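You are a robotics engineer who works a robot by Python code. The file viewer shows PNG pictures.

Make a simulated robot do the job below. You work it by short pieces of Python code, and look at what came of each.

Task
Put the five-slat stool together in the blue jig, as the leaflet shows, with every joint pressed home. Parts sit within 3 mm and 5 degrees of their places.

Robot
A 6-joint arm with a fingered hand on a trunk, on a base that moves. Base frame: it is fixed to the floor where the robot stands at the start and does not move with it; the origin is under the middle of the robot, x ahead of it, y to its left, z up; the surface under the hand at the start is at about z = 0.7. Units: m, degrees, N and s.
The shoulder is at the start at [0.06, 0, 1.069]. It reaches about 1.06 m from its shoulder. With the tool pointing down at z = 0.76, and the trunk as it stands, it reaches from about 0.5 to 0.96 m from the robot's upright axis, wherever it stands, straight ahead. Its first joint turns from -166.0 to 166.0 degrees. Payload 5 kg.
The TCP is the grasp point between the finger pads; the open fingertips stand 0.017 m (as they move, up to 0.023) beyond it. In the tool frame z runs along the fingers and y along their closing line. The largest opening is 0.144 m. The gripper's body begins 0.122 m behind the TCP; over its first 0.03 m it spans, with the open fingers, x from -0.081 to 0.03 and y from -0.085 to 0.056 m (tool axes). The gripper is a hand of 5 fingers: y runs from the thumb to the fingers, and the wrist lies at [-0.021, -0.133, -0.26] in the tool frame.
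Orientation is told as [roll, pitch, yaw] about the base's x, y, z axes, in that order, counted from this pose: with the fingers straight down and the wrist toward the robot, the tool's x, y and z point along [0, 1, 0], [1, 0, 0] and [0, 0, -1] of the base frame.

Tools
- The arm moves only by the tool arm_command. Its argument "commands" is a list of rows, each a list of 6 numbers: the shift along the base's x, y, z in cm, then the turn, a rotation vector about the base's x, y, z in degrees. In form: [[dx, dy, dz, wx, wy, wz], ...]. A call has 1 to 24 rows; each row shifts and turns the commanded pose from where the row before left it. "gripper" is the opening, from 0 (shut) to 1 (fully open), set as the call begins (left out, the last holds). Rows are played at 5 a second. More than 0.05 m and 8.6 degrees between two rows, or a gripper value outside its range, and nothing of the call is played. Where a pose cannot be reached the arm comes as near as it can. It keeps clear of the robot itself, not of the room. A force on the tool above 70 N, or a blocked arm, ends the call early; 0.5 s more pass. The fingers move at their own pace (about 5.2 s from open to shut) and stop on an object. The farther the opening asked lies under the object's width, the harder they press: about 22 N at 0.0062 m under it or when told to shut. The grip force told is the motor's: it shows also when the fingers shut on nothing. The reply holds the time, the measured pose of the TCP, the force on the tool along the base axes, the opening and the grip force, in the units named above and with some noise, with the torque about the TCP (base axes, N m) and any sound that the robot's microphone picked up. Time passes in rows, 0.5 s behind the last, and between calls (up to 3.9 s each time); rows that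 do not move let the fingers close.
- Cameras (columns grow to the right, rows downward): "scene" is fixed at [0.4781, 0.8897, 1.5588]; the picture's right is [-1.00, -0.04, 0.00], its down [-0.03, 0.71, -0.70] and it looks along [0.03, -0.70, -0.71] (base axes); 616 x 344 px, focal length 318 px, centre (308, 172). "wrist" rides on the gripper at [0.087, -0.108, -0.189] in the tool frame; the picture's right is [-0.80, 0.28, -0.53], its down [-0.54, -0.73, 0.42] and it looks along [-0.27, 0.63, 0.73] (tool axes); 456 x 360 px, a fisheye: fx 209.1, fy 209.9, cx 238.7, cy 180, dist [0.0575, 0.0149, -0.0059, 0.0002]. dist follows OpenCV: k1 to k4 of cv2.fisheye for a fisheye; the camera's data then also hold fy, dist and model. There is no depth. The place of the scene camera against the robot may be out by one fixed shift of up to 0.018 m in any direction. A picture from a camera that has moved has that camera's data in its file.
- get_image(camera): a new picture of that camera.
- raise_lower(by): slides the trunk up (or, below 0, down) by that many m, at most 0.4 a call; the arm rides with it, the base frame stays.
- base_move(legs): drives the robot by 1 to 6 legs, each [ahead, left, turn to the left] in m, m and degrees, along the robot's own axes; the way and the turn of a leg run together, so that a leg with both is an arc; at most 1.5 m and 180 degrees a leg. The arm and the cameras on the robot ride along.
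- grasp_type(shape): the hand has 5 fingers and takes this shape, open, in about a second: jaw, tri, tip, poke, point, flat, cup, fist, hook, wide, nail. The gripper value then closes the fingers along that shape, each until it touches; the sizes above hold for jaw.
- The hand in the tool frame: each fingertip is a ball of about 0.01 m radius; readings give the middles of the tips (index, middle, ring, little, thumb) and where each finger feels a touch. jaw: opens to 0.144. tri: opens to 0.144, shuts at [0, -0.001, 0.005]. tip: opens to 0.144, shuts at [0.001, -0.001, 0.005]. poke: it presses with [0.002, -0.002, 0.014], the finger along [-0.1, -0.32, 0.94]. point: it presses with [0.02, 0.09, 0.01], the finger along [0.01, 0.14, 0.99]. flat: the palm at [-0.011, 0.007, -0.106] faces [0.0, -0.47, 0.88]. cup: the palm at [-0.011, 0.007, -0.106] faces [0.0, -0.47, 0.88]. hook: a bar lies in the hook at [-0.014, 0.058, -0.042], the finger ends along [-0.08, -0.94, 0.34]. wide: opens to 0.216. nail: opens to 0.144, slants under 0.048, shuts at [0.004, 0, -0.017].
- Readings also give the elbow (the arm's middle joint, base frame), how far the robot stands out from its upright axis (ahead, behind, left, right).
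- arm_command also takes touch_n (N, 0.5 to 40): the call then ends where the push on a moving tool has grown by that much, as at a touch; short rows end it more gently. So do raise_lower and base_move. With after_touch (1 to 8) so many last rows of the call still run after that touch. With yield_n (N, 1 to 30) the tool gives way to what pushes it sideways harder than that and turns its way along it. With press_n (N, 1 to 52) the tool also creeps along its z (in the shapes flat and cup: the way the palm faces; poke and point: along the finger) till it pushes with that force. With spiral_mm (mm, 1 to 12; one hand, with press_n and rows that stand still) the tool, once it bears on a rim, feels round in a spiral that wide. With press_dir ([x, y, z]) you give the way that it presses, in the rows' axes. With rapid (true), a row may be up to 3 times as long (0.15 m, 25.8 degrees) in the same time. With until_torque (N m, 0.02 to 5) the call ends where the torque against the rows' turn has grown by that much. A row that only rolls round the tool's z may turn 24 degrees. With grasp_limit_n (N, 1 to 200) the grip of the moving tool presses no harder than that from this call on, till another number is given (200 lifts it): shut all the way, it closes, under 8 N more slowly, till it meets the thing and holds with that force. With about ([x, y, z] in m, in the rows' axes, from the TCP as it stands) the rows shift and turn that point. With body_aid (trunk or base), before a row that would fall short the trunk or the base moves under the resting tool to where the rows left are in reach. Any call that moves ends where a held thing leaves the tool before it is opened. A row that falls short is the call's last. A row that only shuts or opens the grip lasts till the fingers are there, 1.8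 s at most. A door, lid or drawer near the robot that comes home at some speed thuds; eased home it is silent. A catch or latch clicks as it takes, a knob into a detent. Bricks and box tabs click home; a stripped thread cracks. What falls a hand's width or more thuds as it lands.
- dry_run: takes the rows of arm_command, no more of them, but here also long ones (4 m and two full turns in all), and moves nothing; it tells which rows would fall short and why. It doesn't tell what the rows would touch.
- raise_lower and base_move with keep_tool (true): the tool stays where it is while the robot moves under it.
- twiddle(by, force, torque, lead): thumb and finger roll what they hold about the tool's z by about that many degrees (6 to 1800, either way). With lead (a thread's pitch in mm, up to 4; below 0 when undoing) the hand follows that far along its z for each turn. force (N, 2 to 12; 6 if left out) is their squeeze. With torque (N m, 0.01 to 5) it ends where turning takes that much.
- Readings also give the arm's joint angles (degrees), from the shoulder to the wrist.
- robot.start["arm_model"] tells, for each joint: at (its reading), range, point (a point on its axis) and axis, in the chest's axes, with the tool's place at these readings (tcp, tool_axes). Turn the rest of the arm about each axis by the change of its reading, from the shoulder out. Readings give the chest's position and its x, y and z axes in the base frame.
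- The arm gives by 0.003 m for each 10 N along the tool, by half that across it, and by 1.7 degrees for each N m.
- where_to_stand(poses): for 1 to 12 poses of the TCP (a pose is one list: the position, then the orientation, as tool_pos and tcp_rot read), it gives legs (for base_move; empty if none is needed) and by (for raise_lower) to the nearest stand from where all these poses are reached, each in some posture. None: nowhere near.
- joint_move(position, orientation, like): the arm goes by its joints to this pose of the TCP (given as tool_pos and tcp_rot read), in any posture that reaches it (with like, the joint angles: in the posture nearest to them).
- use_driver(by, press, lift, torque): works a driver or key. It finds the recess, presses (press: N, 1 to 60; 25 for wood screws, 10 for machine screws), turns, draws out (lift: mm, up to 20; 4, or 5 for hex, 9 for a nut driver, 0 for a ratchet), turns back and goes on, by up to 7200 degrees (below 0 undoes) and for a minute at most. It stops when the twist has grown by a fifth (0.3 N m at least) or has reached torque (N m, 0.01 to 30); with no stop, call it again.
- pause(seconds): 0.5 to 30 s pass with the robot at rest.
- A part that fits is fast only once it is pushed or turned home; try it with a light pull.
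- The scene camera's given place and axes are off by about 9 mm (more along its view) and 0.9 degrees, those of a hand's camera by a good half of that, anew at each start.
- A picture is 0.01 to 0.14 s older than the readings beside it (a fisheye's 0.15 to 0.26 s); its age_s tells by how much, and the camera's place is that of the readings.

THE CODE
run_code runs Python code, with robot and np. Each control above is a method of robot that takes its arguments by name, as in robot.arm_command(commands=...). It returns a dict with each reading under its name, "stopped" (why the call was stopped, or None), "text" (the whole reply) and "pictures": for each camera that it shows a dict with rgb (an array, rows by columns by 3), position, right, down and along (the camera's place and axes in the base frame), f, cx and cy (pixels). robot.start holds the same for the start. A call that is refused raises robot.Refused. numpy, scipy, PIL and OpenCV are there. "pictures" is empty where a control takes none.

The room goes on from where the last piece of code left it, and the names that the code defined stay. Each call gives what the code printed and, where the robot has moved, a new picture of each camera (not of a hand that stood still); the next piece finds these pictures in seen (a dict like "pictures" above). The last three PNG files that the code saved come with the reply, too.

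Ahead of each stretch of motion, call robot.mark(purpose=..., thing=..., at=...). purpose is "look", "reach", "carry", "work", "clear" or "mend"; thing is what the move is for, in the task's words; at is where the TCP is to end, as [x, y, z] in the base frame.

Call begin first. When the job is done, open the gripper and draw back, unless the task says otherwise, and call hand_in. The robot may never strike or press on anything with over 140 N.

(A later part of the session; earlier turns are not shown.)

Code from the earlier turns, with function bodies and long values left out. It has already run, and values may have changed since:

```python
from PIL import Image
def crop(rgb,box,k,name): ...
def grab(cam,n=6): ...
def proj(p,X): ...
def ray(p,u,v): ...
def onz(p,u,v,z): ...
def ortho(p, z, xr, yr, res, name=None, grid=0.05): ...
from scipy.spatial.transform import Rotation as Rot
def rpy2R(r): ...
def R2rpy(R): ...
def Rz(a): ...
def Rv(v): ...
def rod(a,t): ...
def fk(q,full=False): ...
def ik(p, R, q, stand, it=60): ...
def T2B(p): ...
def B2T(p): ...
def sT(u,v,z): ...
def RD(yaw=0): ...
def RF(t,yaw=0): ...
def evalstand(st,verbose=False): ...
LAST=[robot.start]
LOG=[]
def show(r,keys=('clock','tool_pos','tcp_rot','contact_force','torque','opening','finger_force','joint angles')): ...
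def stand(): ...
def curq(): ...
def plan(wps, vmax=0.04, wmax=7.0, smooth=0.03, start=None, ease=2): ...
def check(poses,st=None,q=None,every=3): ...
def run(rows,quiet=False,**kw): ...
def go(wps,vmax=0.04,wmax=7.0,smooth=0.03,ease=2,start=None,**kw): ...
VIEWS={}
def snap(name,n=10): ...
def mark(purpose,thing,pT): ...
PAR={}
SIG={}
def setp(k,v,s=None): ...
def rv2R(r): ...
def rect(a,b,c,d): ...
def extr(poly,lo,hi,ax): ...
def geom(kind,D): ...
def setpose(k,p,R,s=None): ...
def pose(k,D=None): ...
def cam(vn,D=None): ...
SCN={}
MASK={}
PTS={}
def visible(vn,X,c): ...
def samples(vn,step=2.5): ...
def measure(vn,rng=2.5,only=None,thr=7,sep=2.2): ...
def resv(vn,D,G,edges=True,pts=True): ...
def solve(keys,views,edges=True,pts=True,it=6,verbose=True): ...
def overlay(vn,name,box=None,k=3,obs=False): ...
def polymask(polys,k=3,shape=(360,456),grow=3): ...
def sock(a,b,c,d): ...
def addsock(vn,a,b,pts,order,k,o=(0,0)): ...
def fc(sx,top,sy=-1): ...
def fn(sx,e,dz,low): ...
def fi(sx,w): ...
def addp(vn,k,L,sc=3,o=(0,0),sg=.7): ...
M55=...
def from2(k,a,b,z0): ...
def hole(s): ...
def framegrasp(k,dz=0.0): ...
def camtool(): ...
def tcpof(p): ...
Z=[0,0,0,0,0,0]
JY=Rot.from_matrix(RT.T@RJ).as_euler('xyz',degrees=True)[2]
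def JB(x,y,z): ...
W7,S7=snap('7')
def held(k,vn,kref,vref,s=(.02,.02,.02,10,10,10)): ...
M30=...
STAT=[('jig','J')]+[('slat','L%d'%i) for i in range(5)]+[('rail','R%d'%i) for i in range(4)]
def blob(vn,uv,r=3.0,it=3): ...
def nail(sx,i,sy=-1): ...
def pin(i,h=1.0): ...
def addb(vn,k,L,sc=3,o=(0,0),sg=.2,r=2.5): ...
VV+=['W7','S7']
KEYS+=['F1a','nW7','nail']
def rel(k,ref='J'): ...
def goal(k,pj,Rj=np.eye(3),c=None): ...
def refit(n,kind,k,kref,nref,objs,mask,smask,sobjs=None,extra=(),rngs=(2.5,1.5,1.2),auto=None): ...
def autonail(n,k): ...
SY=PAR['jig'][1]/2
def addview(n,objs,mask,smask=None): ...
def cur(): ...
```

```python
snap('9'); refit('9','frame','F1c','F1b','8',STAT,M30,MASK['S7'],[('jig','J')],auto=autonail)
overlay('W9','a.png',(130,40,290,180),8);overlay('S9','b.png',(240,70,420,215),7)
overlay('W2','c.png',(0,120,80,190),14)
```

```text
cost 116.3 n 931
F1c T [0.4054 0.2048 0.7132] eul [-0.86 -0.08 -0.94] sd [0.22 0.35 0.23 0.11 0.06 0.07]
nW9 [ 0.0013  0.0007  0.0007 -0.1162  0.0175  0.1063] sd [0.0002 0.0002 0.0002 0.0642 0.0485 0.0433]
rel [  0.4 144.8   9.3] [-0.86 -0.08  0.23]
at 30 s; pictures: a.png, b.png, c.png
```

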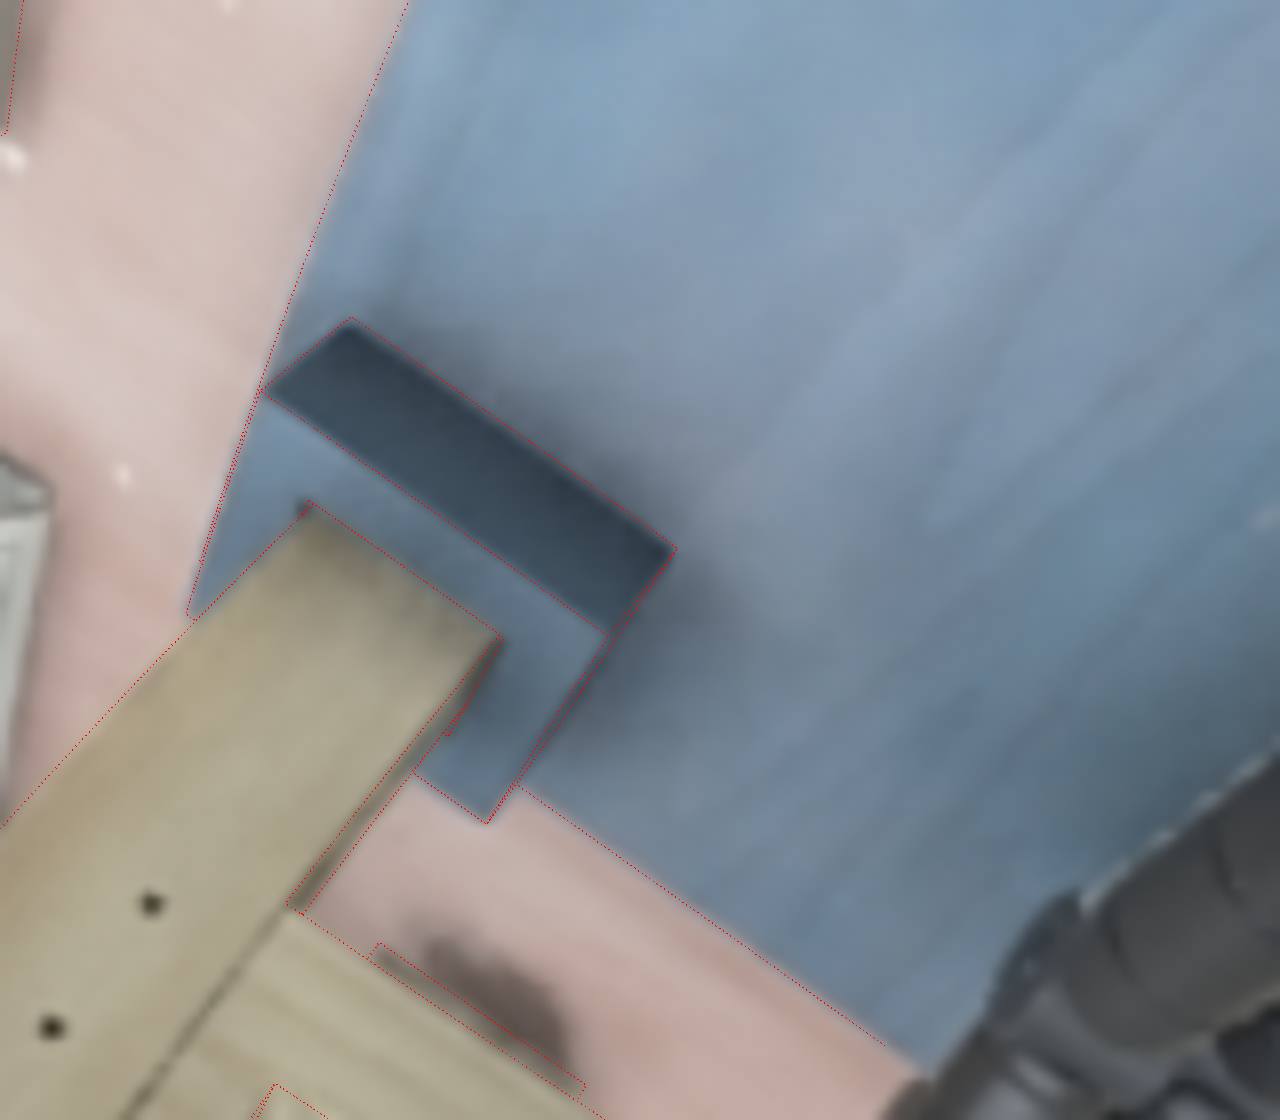

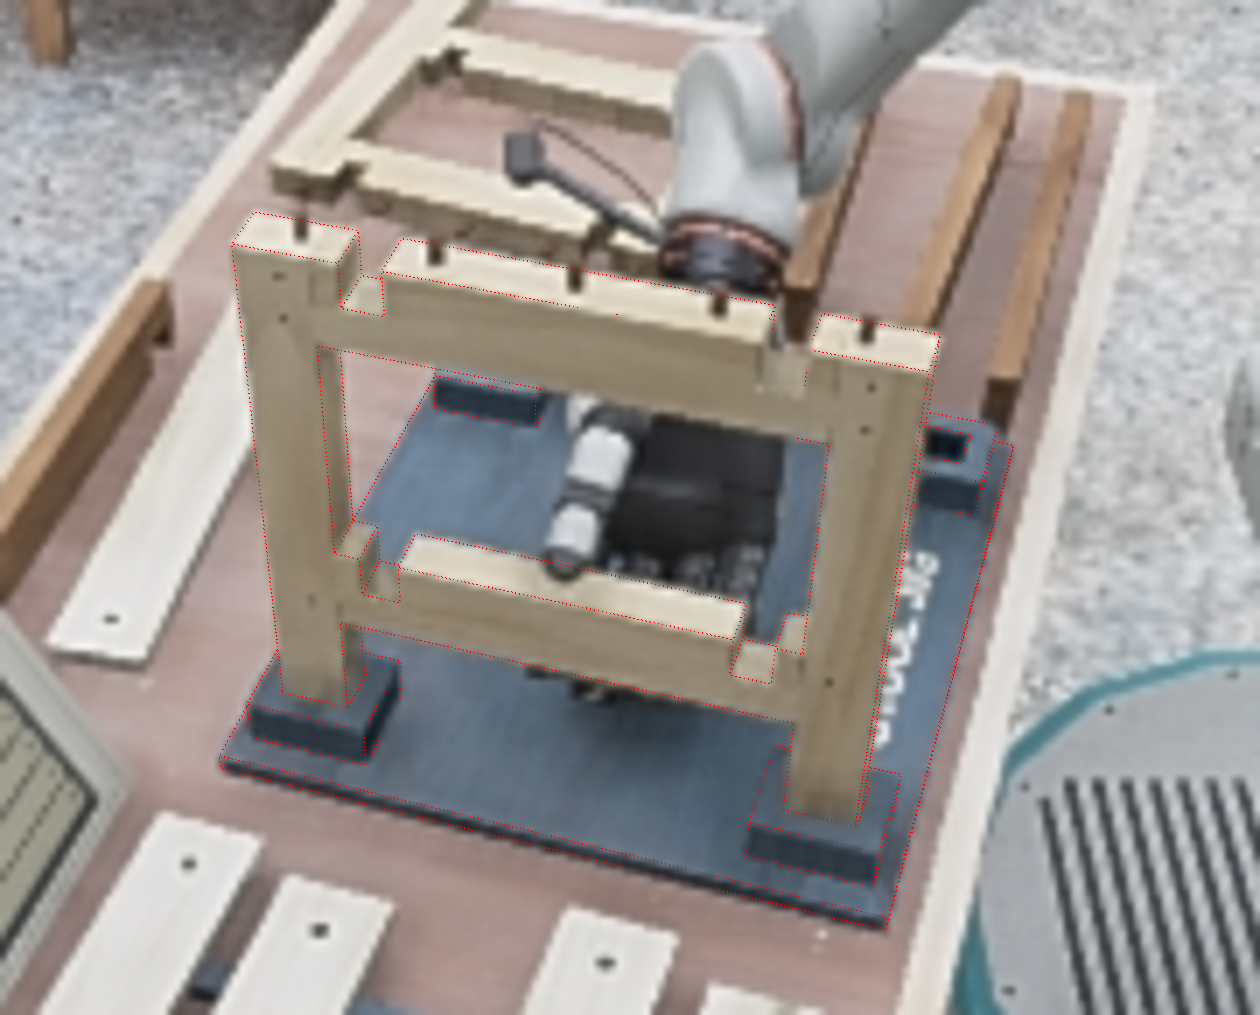

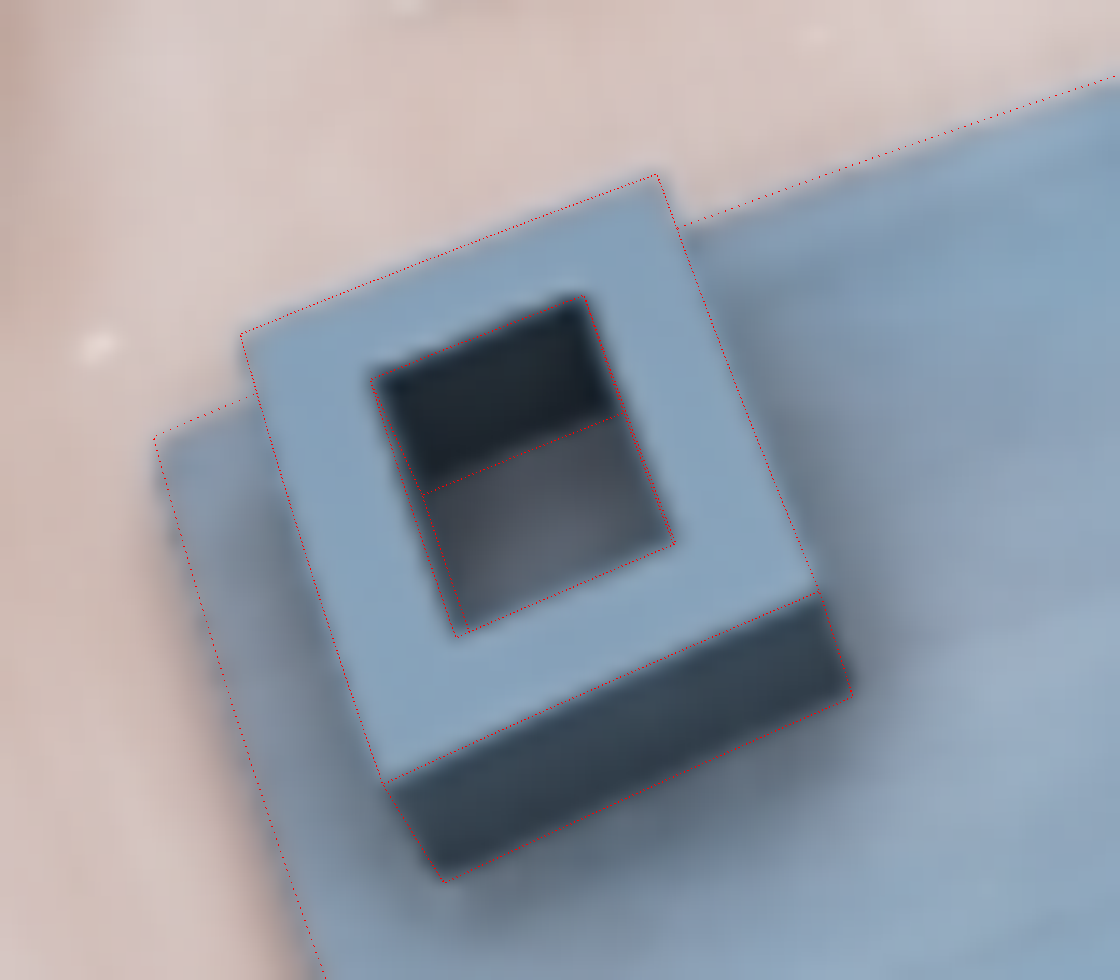

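```python
def jrow(x=0,y=0,z=0,rx=0,ry=0,rz=0):
    RJ=pose('J')[1]; return [float(a) for a in np.r_[RJ@np.array([x,y,z])/10,RJ@np.array([rx,ry,rz])]]   # mm, deg in jig axes
def brief(r):
    LAST[0]=r; LOG.append({k:v for k,v in r.items() if k!='pictures'}); pJ,RJ=pose('J')
    print('t',r['clock'],'J',np.round(RJ.T@(np.array(r['tool_pos'])-pJ)*1000,1),'F',np.round(RJ.T@np.array(r.get('mean force',r['contact_force'])),1),'M',np.round(RJ.T@np.array(r['torque']),2),'open',r['opening'],r['finger_force'],'stopped',r['stopped'],{k:v for k,v in r.items() if k not in robot.start and k[:6]!='joints' and k!='mean force'})
    extra=[l for l in r['text'].split('\n') if l.split(':')[0] not in r]
    if extra: print('   text:',extra)
    return r
mark('work','first side frame',B2T(cur()[0]))
r=brief(robot.arm_command(commands=[jrow(y=-.3,z=-1,rx=.2)]*3+[Z,Z]))
```

```text
t 31.1 J [  5.5 136.6 113.3] F [-2.1 -1.1  7.8] M [ 0.09 -0.   -0.01] open 0.0386 21.9 stopped None {'touch': [[0.0082, 0.0211, 0.0066], [-0.0152, 0.0204, 0.0059], [-0.0378, 0.0192, 0.0014], None, [-0.0001, -0.026, 0.0041]]}
at 31 s; pictures: scene, wrist
```

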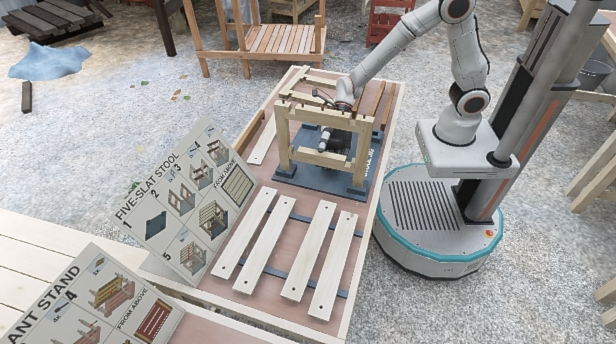

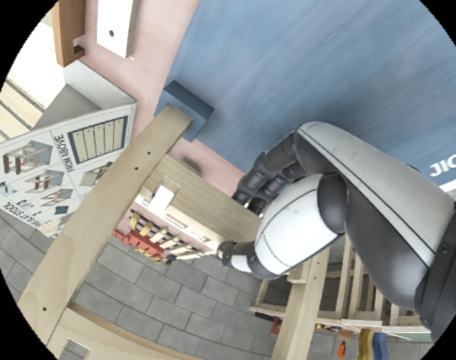

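```python
r=brief(robot.arm_command(commands=[jrow(z=-1.5)]*4+[Z,Z])); print(r['fingertips'])
snap('10'); refit('10','frame','F1d','F1c','9',STAT,M30,MASK['S7'],[('jig','J')],auto=autonail)
```

```text
t 32.4 J [  5.1 137.1 109.9] F [-1.1 -0.7 15.8] M [ 0.15 -0.03  0.01] open 0.0391 21.9 stopped None {'touch': [[0.0083, 0.0187, 0.0055], [-0.015, 0.0176, 0.0054], [-0.0384, 0.0164, 0.0003], None, [0.0001, -0.0283, 0.0043]]}
[[0.008, 0.0248, 0.0055], [-0.015, 0.0255, 0.0045], [-0.0397, 0.0254, -0.0005], [-0.0616, 0.0269, -0.0167], [0.0001, -0.0371, 0.0046]]
cost 118.4 n 919
F1d T [0.4056 0.2047 0.713 ] eul [-0.16 -0.08 -1.  ] sd [0.22 0.35 0.22 0.11 0.06 0.07]
nW10 [ 0.0013  0.0003  0.0013 -0.1449 -0.0541  0.0343] sd [0.0002 0.0002 0.0002 0.0664 0.0489 0.0457]
rel [  0.6 144.8   9.1] [-0.16 -0.09  0.16]
at 32 s; pictures: scene, wrist
```

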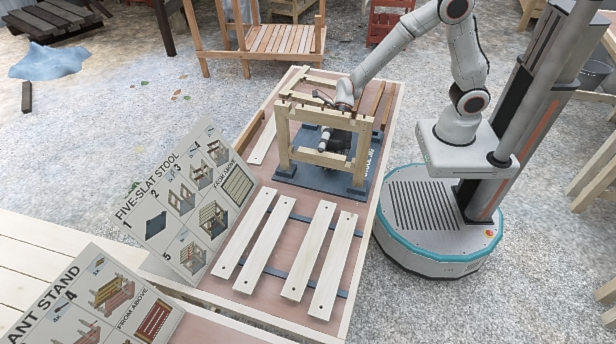

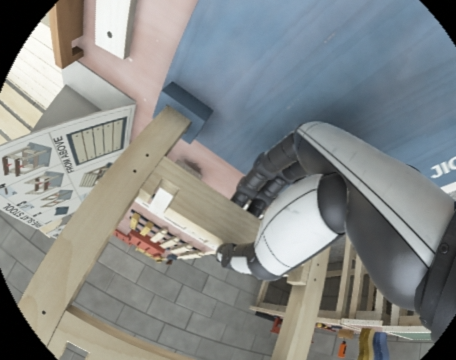

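```python
r=brief(robot.arm_command(commands=[jrow(z=3.5)]*5+[Z,Z])); print(r['fingertips'])
snap('11'); refit('11','frame','F1e','F1b','8',STAT,M30,MASK['S7'],[('jig','J')],auto=autonail)
```

```text
t 33.9 J [  4.8 136.7 118.9] F [ 3.1 -1.2 -6.4] M [-0.15 -0.3   0.04] open 0.0389 22.0 stopped None {'touch': [[0.008, 0.0234, 0.0064], [-0.0151, 0.0217, 0.0062], [-0.0399, 0.0215, 0.0011], None, [0.0002, -0.0237, 0.0043]]}
[[0.008, 0.0298, 0.0051], [-0.0151, 0.0297, 0.0059], [-0.0388, 0.029, -0.0004], [-0.0616, 0.0269, -0.0167], [0.001, -0.0324, 0.0035]]
cost 121.6 n 943
F1e T [0.4048 0.2058 0.717 ] eul [ 0.57  0.25 -0.94] sd [0.22 0.35 0.2  0.11 0.06 0.07]
nW11 [ 0.0014  0.0002 -0.0003 -0.1461  0.1159 -0.0674] sd [0.0002 0.0002 0.0002 0.0616 0.0444 0.0438]
rel [ -0.2 145.8  13.1] [0.57 0.25 0.23]
at 34 s; pictures: scene, wrist
```

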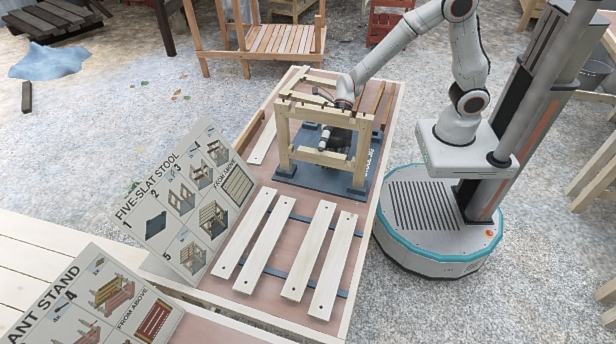

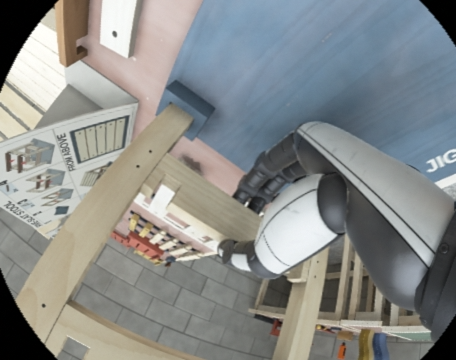

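```python
r=brief(robot.arm_command(commands=[jrow(z=-2.2,y=.15)]*4+[Z]))
p0,Rc=cur()
mark('clear','first side frame',B2T(p0-0.08*Rc[:,2]))
r=brief(robot.arm_command(commands=[Z],gripper=0.5))
pg,Rg=framegrasp('F2',0.005)
rows,poses=plan([(JB(.004,.06,.83),Rc),(T2B([.47,-.2,.86]),RF(60,-2)),(pg+[0,0,.09],RF(5,-6.4)),(pg+[0,0,.045],Rg)]); check(poses)
```

```text
t 35.1 J [  3.3 136.6 113.5] F [-1.1  0.6  3.1] M [-0.13 -0.24  0.04] open 0.0388 22.5 stopped None {'touch': [[0.0078, 0.0214, 0.0061], [-0.0152, 0.0211, 0.0059], [-0.0384, 0.0197, 0.0009], None, [-0.0004, -0.0255, 0.004]]}
t 37.9 J [  2.8 137.9 114.3] F [ 0.1 -0.1 -0.9] M [-0.01 -0.   -0.05] open 0.0711 0.0 stopped None {}
0 [0.408 0.185 0.821] [  1.  18. 122.  60.  65.  29.] 0.0 0.11 1
3 [0.414 0.085 0.833] [ 14.  14. 123.  45.  73.  30.] 0.0 0.125 7
6 [ 0.436 -0.028  0.844] [ 24.  11. 116.  23.  79.  37.] 0.0 0.127 7
9 [ 0.458 -0.14   0.854] [ 31.  12. 106.   5.  86.  39.] 0.0 0.121 6
12 [ 0.49  -0.242  0.851] [ 34.  16.  94. -12.  88.  45.] 0.0 0.11 6
15 [ 0.532 -0.332  0.833] [ 32.  23.  84. -32.  86.  56.] 0.0 0.098 7
18 [ 0.575 -0.422  0.815] [ 29.  32.  75. -52.  85.  67.] 0.0 0.088 7
21 [ 0.586 -0.447  0.765] [ 27.  37.  77. -63.  81.  79.] 0.0 0.09 3
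at 38 s; pictures: scene, wrist
```

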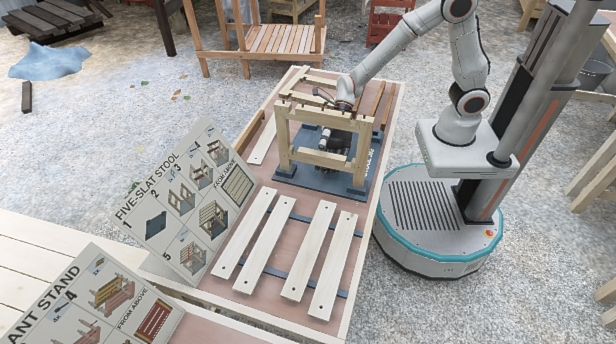

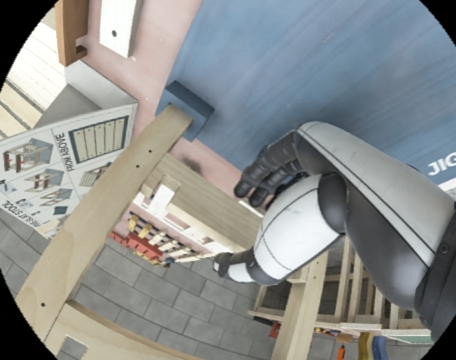

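```python
mark('reach','second side frame',B2T(pg))
r=go([(JB(.004,.08,.825),Rc),(T2B([.47,-.2,.88]),RF(60,-2)),(pg+[0,0,.08],RF(4,-6.4)),(pg+[0,0,.035],Rg)],ease=1)
snap('12'); M50=M55|M30
setpose('FA',JB(0,SY,.7131),pose('J')[1],[.003,.003,.003,3,1,1])
addview('12',STAT+[('frame','F2')],M50); SCN['S12']=[('jig','J'),('frame','FA')]
for rg in (2.5,1.5):
    for v in ('W12','S12'): measure(v,rg)
    solve(['FA','nW12'],['W12','S12'],verbose=rg<2)
print(rel('FA'))
overlay('W12','a.png')
```

```text
{'clock': 42.6, 'tool_pos': [0.4403, -0.5926, 0.751], 'tcp_rot': [0.2, 0.9, -113.2], 'contact_force': [1.2, 0.9, 0.4], 'torque': [-0.01, 0.01, 0.02], 'opening': 0.0711, 'finger_force': 0.2, 'joint angles': [27.5, 38.2, 0.0, 77.0, -62.2, 79.5, 80.0]} | T [ 0.5866 -0.4483  0.751 ] | stopped None
   extra {"joints allow a turn about the tool's z of": [50.0, -60.0]}
cost 92.1 n 626
FA T [0.4047 0.2063 0.7133] eul [-0.21  0.02 -1.12] sd [0.83 1.59 1.61 0.26 0.27 0.37]
nW12 [-0.0023  0.001  -0.0009 -0.1784 -0.1353  0.0472] sd [0.0002 0.0002 0.0002 0.0728 0.0643 0.0513]
(array([-0.00031325,  0.14629687,  0.00944042]), array([-0.21207689,  0.0142987 ,  0.04912064]))
at 43 s; pictures: scene, wrist, a.png
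```

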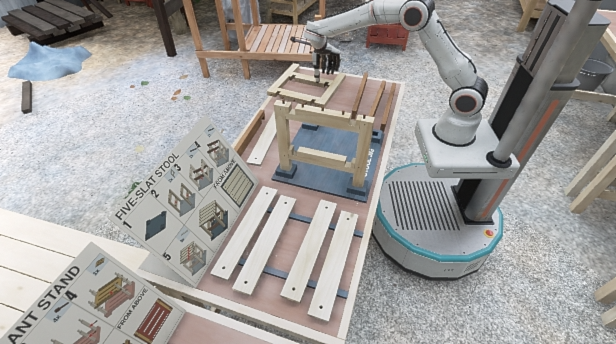

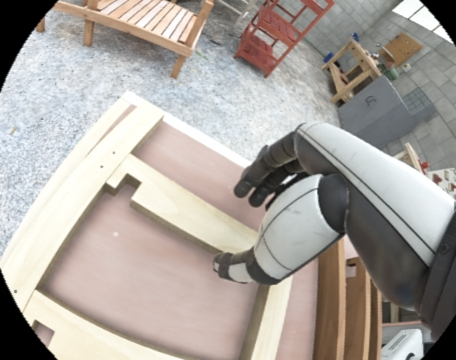

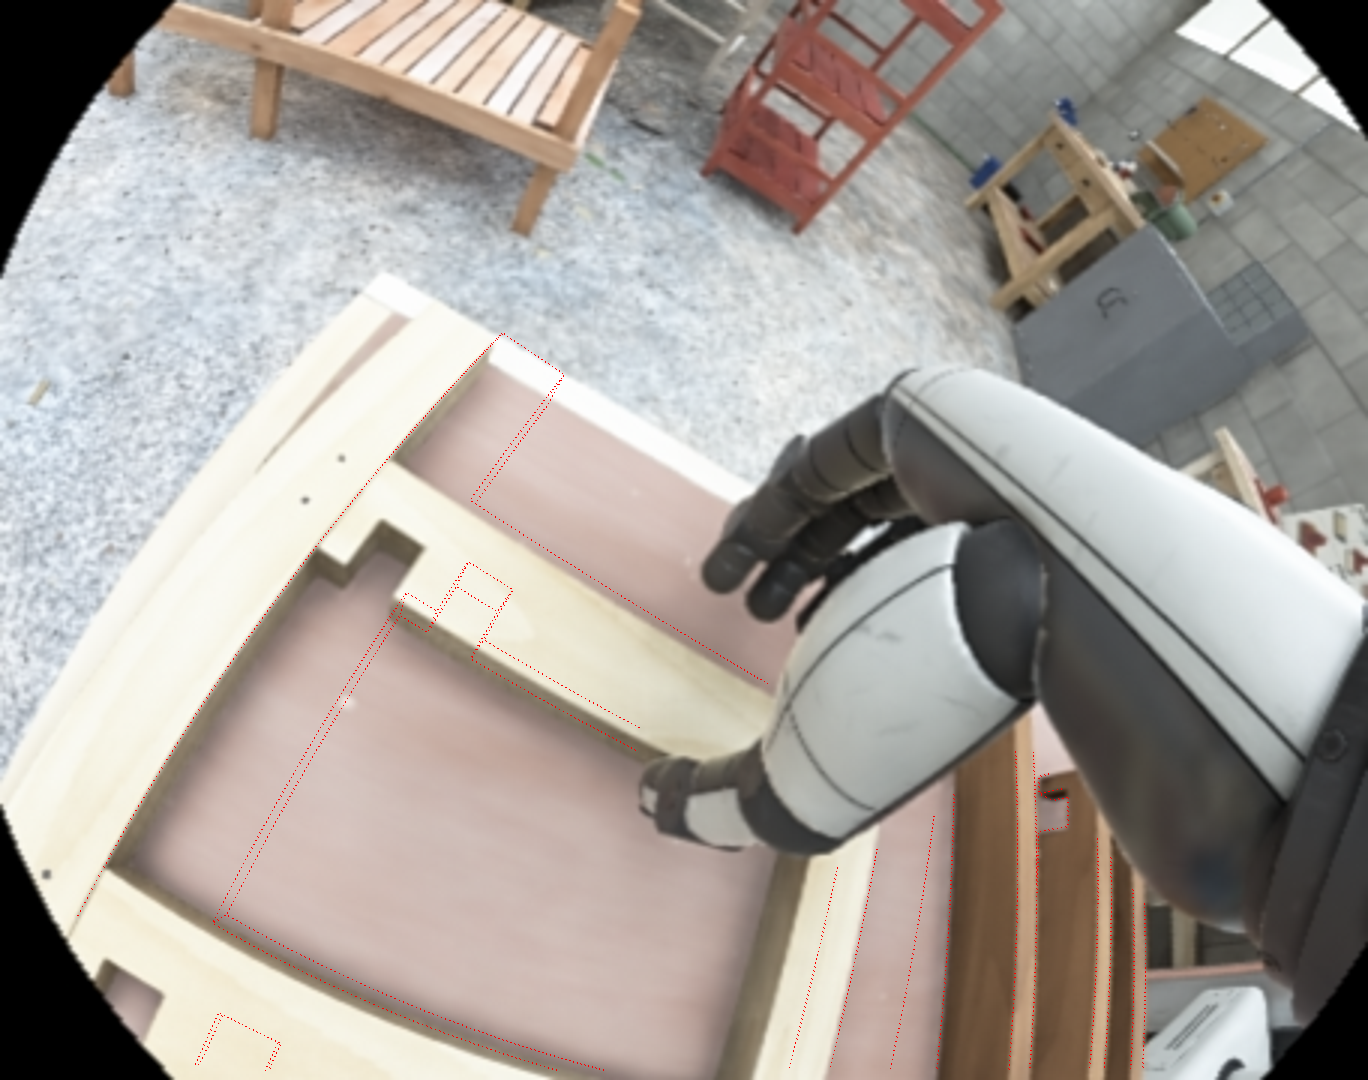

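```python
p,R=pose('F2'); setpose('F2b',p+T2B([.035,0,0]),R,[.05,.05,.002,.3,.3,10])
addb('W12','F2b',[(nail(1,1),(46,874)),(nail(1,2),(305,500)),(nail(1,3),(341,458))])
SCN['W12']=STAT+[('frame','F2b')]; PAR['nW12'][:]=0
solve(['F2b'],['W12'],edges=False,verbose=False)
for rg in (2.5,1.5,1.2):
    measure('W12',rg); solve(['F2b','nW12'],['W12'],verbose=rg<1.3)
overlay('W12','a.png')
Image.fromarray(np.hstack([VIEWS[v]['rgb'][20:150,240:420] for v in ('S11','S12')])).resize((1440,520),Image.LANCZOS).save('b.png')
print(LOG[-1]['text'])
pg,Rg=framegrasp('F2b',0.0055); print(B2T(pg),R2rpy(Rg))
```

```text
cost 40.7 n 657
F2b T [ 0.6082 -0.5557  0.714 ] eul [-89.9    0.02  -6.45] sd [0.69 0.67 0.66 0.12 0.12 0.11]
nW12 [-0.001  -0.0001 -0.0001 -0.1621 -0.1136 -0.0083] sd [0.0006 0.0007 0.0005 0.0811 0.0769 0.0976]
clock: 42.6
tool_pos: [0.4403, -0.5926, 0.751]
tcp_rot: [0.2, 0.9, -113.2]
contact_force: [1.2, 0.9, 0.4]
torque: [-0.01, 0.01, 0.02]
opening: 0.0711
finger_force: 0.2
shape: jaw
fingertips: [[0.0093, 0.0463, 0.0059], [-0.0153, 0.0459, 0.0067], [-0.0388, 0.0467, -0.0002], [-0.0601, 0.05, -0.0186], [-0.0005, -0.0484, 0.0051]]
joint angles: [27.5, 38.2, 0.0, 77.0, -62.2, 79.5, 80.0]
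elbow: [0.123, -0.2884, 1.153]
joints allow a turn about the tool's z of: [50.0, -60.0]
trunk travel left (down, up): [-0.308, 0.282]
robot x, y, heading: [-0.1566, -0.1691, -0.1]
stands out: [0.743, 0.319, 0.319, 0.508]
chest position: [-0.1565, -0.1711, 0.8994]
chest axes: [[1.0, 0.0013, -0.0012], [-0.0013, 1.0, 0.0006], [0.0012, -0.0006, 1.0]]
[ 0.62433073 -0.44840758  0.71972756] [  -0.02053513    0.10183408 -112.44951245]
at 43 s; pictures: a.png, b.png
```

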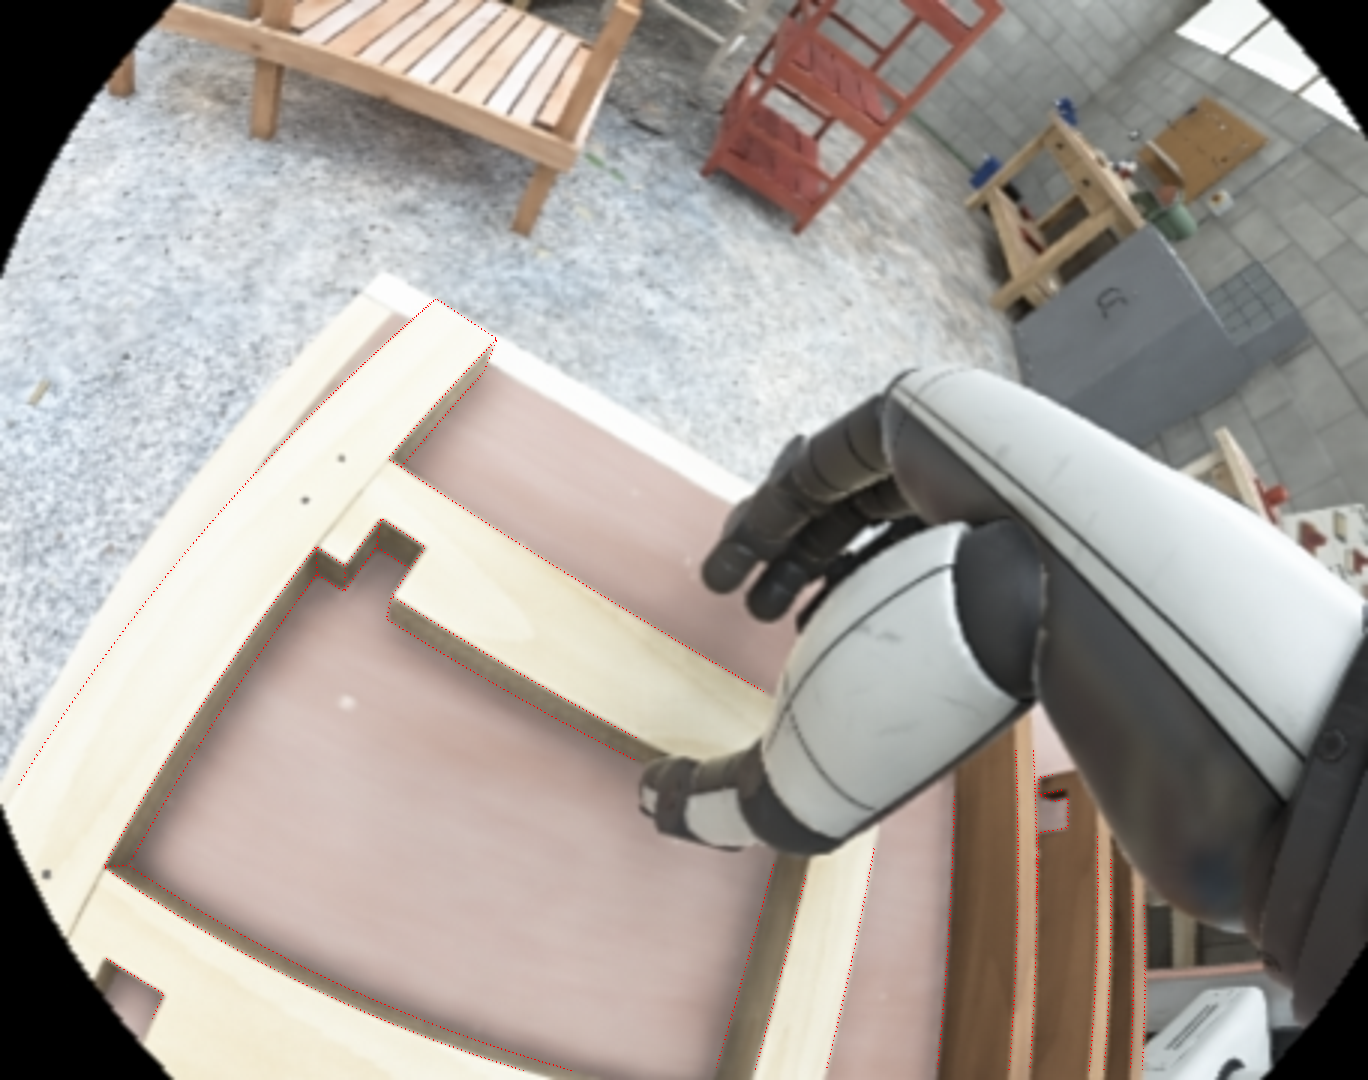

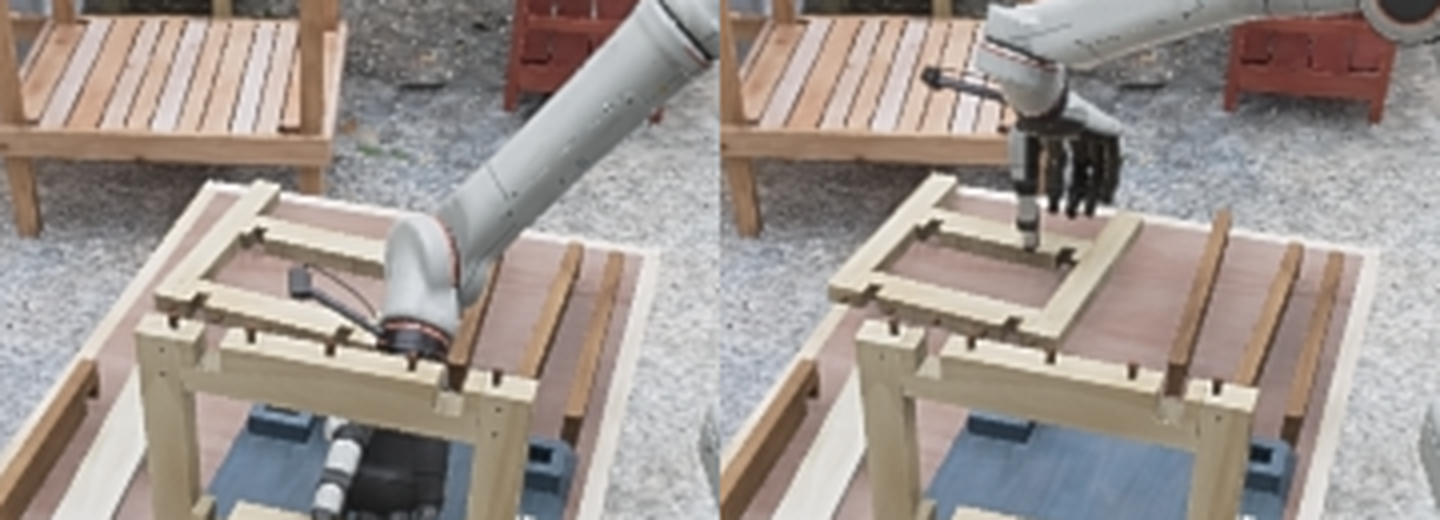

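```python
pg[2]=0.7205
mark('reach','second side frame',B2T(pg))
r=go([(pg+[0,0,.018],Rg)],vmax=0.02,ease=0)
r=go([(pg,Rg)],vmax=0.005,ease=0,touch_n=4)
def shut(g=0.0,**kw):
    r=robot.arm_command(commands=[Z],gripper=g,**kw)
    if r['finger_force']<15: r=robot.arm_command(commands=[Z,Z,Z])
    brief(r); print(r['fingertips']); return r
r=shut(); snap('13')
```

```text
{'clock': 43.6, 'tool_pos': [0.4754, -0.6047, 0.7385], 'tcp_rot': [-0.3, -0.1, -112.6], 'contact_force': [1.0, -0.6, 0.3], 'torque': [0.03, 0.03, 0.0], 'opening': 0.0711, 'finger_force': 0.1, 'joint angles': [26.5, 45.8, 0.0, 66.5, -63.7, 83.3, 77.0]} | T [ 0.6237 -0.4502  0.7385] | stopped None
   extra {"joints allow a turn about the tool's z of": [30.0, -60.0]}
{'clock': 45.4, 'tool_pos': [0.4767, -0.6025, 0.7204], 'tcp_rot': [0.1, -0.1, -112.6], 'contact_force': [0.5, 1.1, 0.5], 'torque': [-0.01, 0.0, 0.03], 'opening': 0.0711, 'finger_force': 0.1, 'joint angles': [26.4, 46.6, 0.0, 67.5, -63.5, 81.4, 79.2]} | T [ 0.6243 -0.4478  0.7204] | stopped None
   extra {"joints allow a turn about the tool's z of": [30.0, -60.0]}
t 47.5 J [ 232.6 -503.2   16.3] F [-0.1 -0.4  0.1] M [ 0.   -0.01  0.15] open 0.0354 22.1 stopped None {'touch': [[0.0084, 0.0214, 0.006], [-0.0158, 0.0199, 0.0061], [-0.0389, 0.0201, 0.0008], None, [0.0001, -0.025, 0.0043]]}
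[[0.0094, 0.0283, 0.006], [-0.0153, 0.028, 0.0058], [-0.0394, 0.0281, 0.0013], [-0.0607, 0.0248, -0.0181], [0.0006, -0.0339, 0.0046]]
at 48 s; pictures: scene, wrist
```

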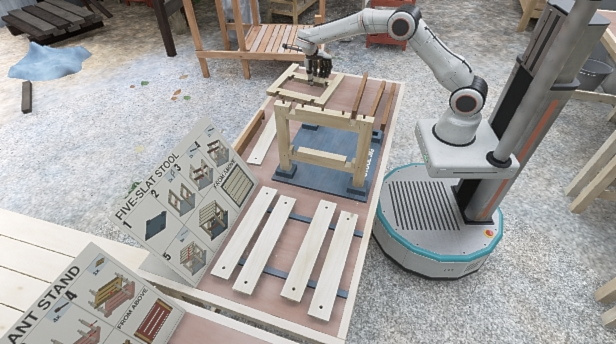

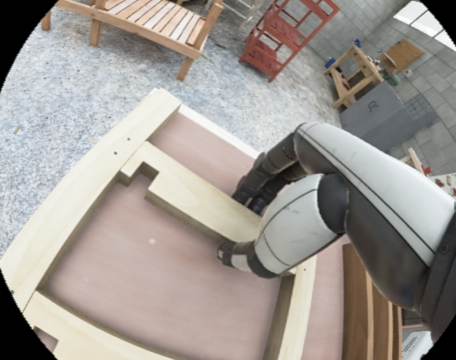

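```python
p0,_=cur()
mark('carry','second side frame',B2T(JB(.004,-.152,.82)))
r=go([(p0+[0,0,.05],RF(12,-6.4)),(T2B([.57,-.39,.855]),RF(42,-5)),(T2B([.45,-.19,.895]),RF(84,-2)),(JB(.003,-.152,.89),RF(93.5,JY)),(JB(.003,-.152,.866),RF(93.5,JY))],vmax=.03,wmax=6,ease=3); print(r['fingertips'],r.get('touch'))
snap('14')
held('F2c','W14','F1b','W8'); addview('14',STAT+[('frame','FA'),('frame','F2c')],M30); SCN['S14']=[('jig','J'),('frame','FA'),('frame','F2c')]
overlay('W14','a.png');overlay('S14','b.png',(250,30,420,215),6)
```

```text
{'clock': 52.4, 'tool_pos': [0.3619, -0.2002, 0.866], 'tcp_rot': [-174.5, 86.3, 78.1], 'contact_force': [0.2, 0.8, -6.4], 'torque': [0.01, 0.17, 0.01], 'opening': 0.0356, 'finger_force': 22.4, 'joint angles': [38.0, 14.1, 0.0, 118.5, 22.6, 97.3, 15.0]} | T [ 0.4031 -0.0927  0.866 ] | stopped None
   extra {'touch': [[0.0078, 0.0218, 0.0053], [-0.0154, 0.0211, 0.0071], [-0.0398, 0.0198, 0.0011], None, [-0.0007, -0.0237, 0.0032]], "joints allow a turn about the tool's z of": [70.0, -130.0]}
[[0.0077, 0.029, 0.0061], [-0.0146, 0.0291, 0.0062], [-0.039, 0.0278, 0.0006], [-0.0615, 0.0236, -0.0181], [-0.0005, -0.0318, 0.0037]] [[0.0078, 0.0218, 0.0053], [-0.0154, 0.0211, 0.0071], [-0.0398, 0.0198, 0.0011], None, [-0.0007, -0.0237, 0.0032]]
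at 52 s; pictures: scene, wrist, a.png, b.png
```

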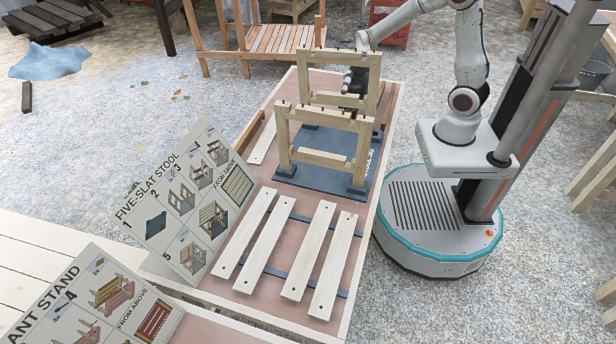

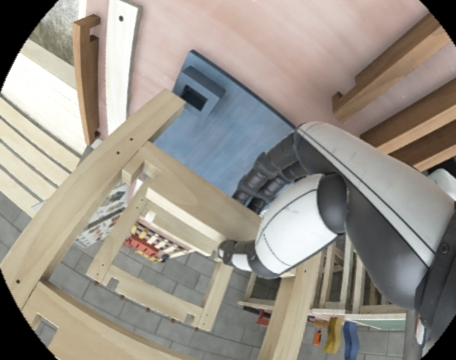

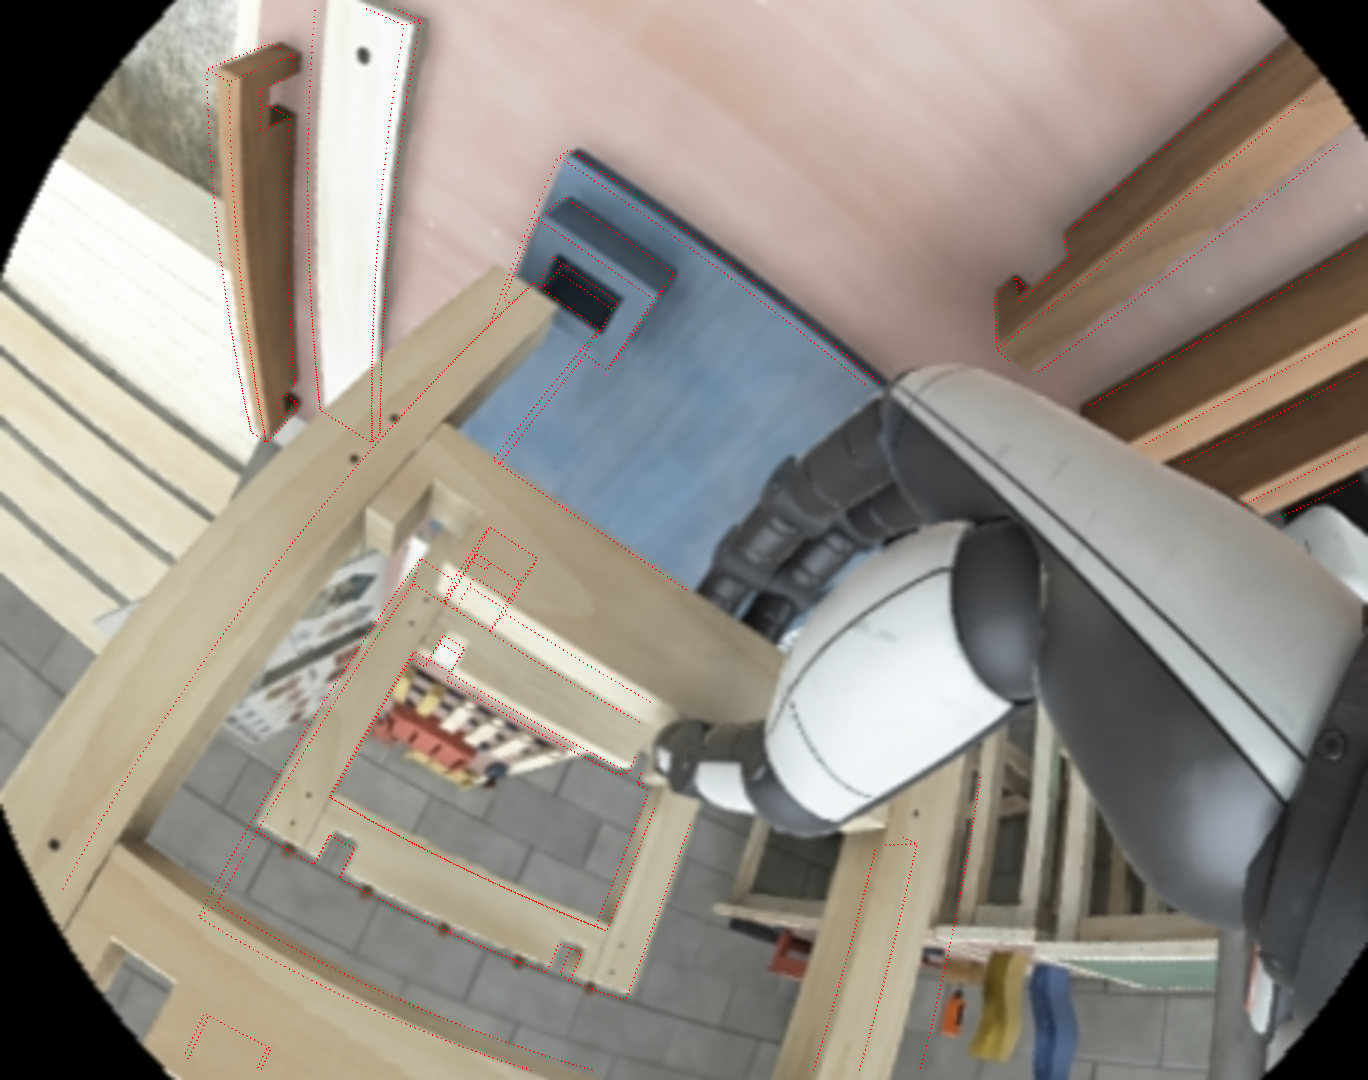

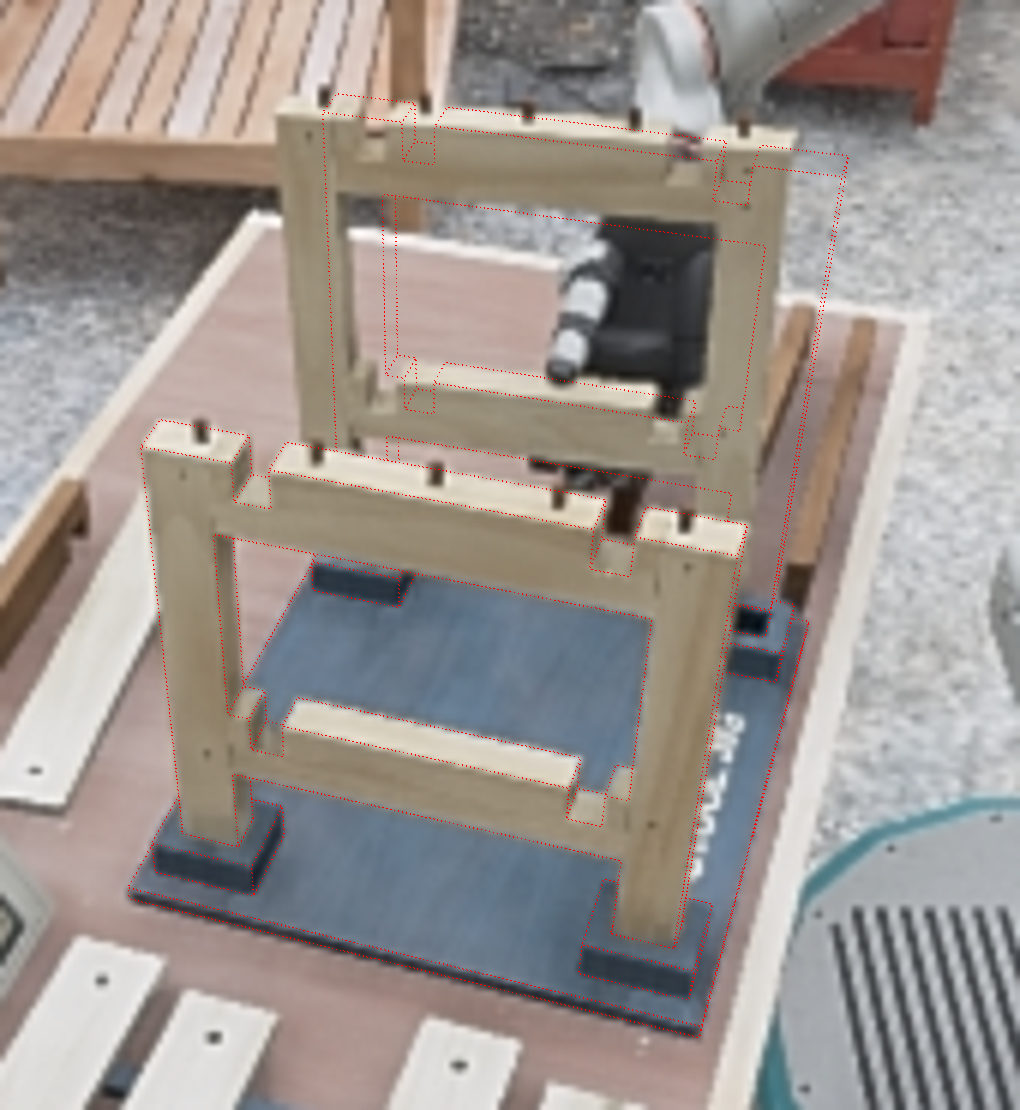

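```python
old=VIEWS['W14']; snap('14'); print(np.abs(old['rgb'].astype(float)-VIEWS['W14']['rgb']).mean(), old['position'],VIEWS['W14']['position'],old['age_s'],VIEWS['W14']['age_s'])
PTS['W14']=[];PTS['S14']=[]
addb('W14','F2c',[(nail(1,1),(54,844)),(nail(1,2),(354,458)),(nail(1,3),(394,418)),(nail(-1,2),(916,813))])
addb('W14','L4',[(hole(-1),(363,55))],r=4)
addb('W14','FA',[(nail(1,0),(292,823)),(nail(1,1),(308,795)),(nail(1,2),(411,623)),(nail(1,3),(426,600))],r=2)
addp('S14','F2c',[(fc(1,1,1),(276,113)),(fc(-1,1,1),(795,148))],6,(250,30),1.0)
SIG['nW14'][3:]=.5; SIG['F2c'][:3]=.05
solve(['F2c','nW14'],['W14','S14'],edges=False,verbose=False)
MASK['S14']=MASK['S1']|polymask([np.array([(600,230),(715,240),(690,400),(545,385)])/6+[250,30]],1,(344,616),0)
for rg in (2.5,1.5,1.2):
    for v in ('W14','S14'): measure(v,rg)
    solve(['F2c','nW14','FA'],['W14','S14','S12'],verbose=rg<1.3)
print(rel('F2c'),rel('FA'))
overlay('W14','a.png');overlay('S14','b.png',(250,30,420,215),6)
```

```text
1.7846978557504873 [ 0.3874 -0.4129  0.9625] [ 0.3874 -0.4129  0.9625] 0.188 0.188
cost 319.1 n 1971
F2c T [ 0.4196 -0.082   0.7643] eul [0.7  2.36 0.88] sd [0.21 0.34 0.15 0.11 0.06 0.08]
nW14 [ 0.001   0.0014  0.0051 -0.2593 -0.0867 -0.167 ] sd [0.0002 0.0002 0.0001 0.0411 0.0293 0.0304]
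FA T [0.4053 0.2055 0.7123] eul [-0.1  -0.02 -1.09] sd [0.3  0.48 0.24 0.12 0.08 0.15]
(array([ 0.02043786, -0.14159338,  0.06038976]), array([0.69686361, 2.35963469, 2.05258247])) (array([0.00030383, 0.14554494, 0.00834689]), array([-0.1044311 , -0.02513211,  0.07629043]))
at 52 s; pictures: a.png, b.png
```

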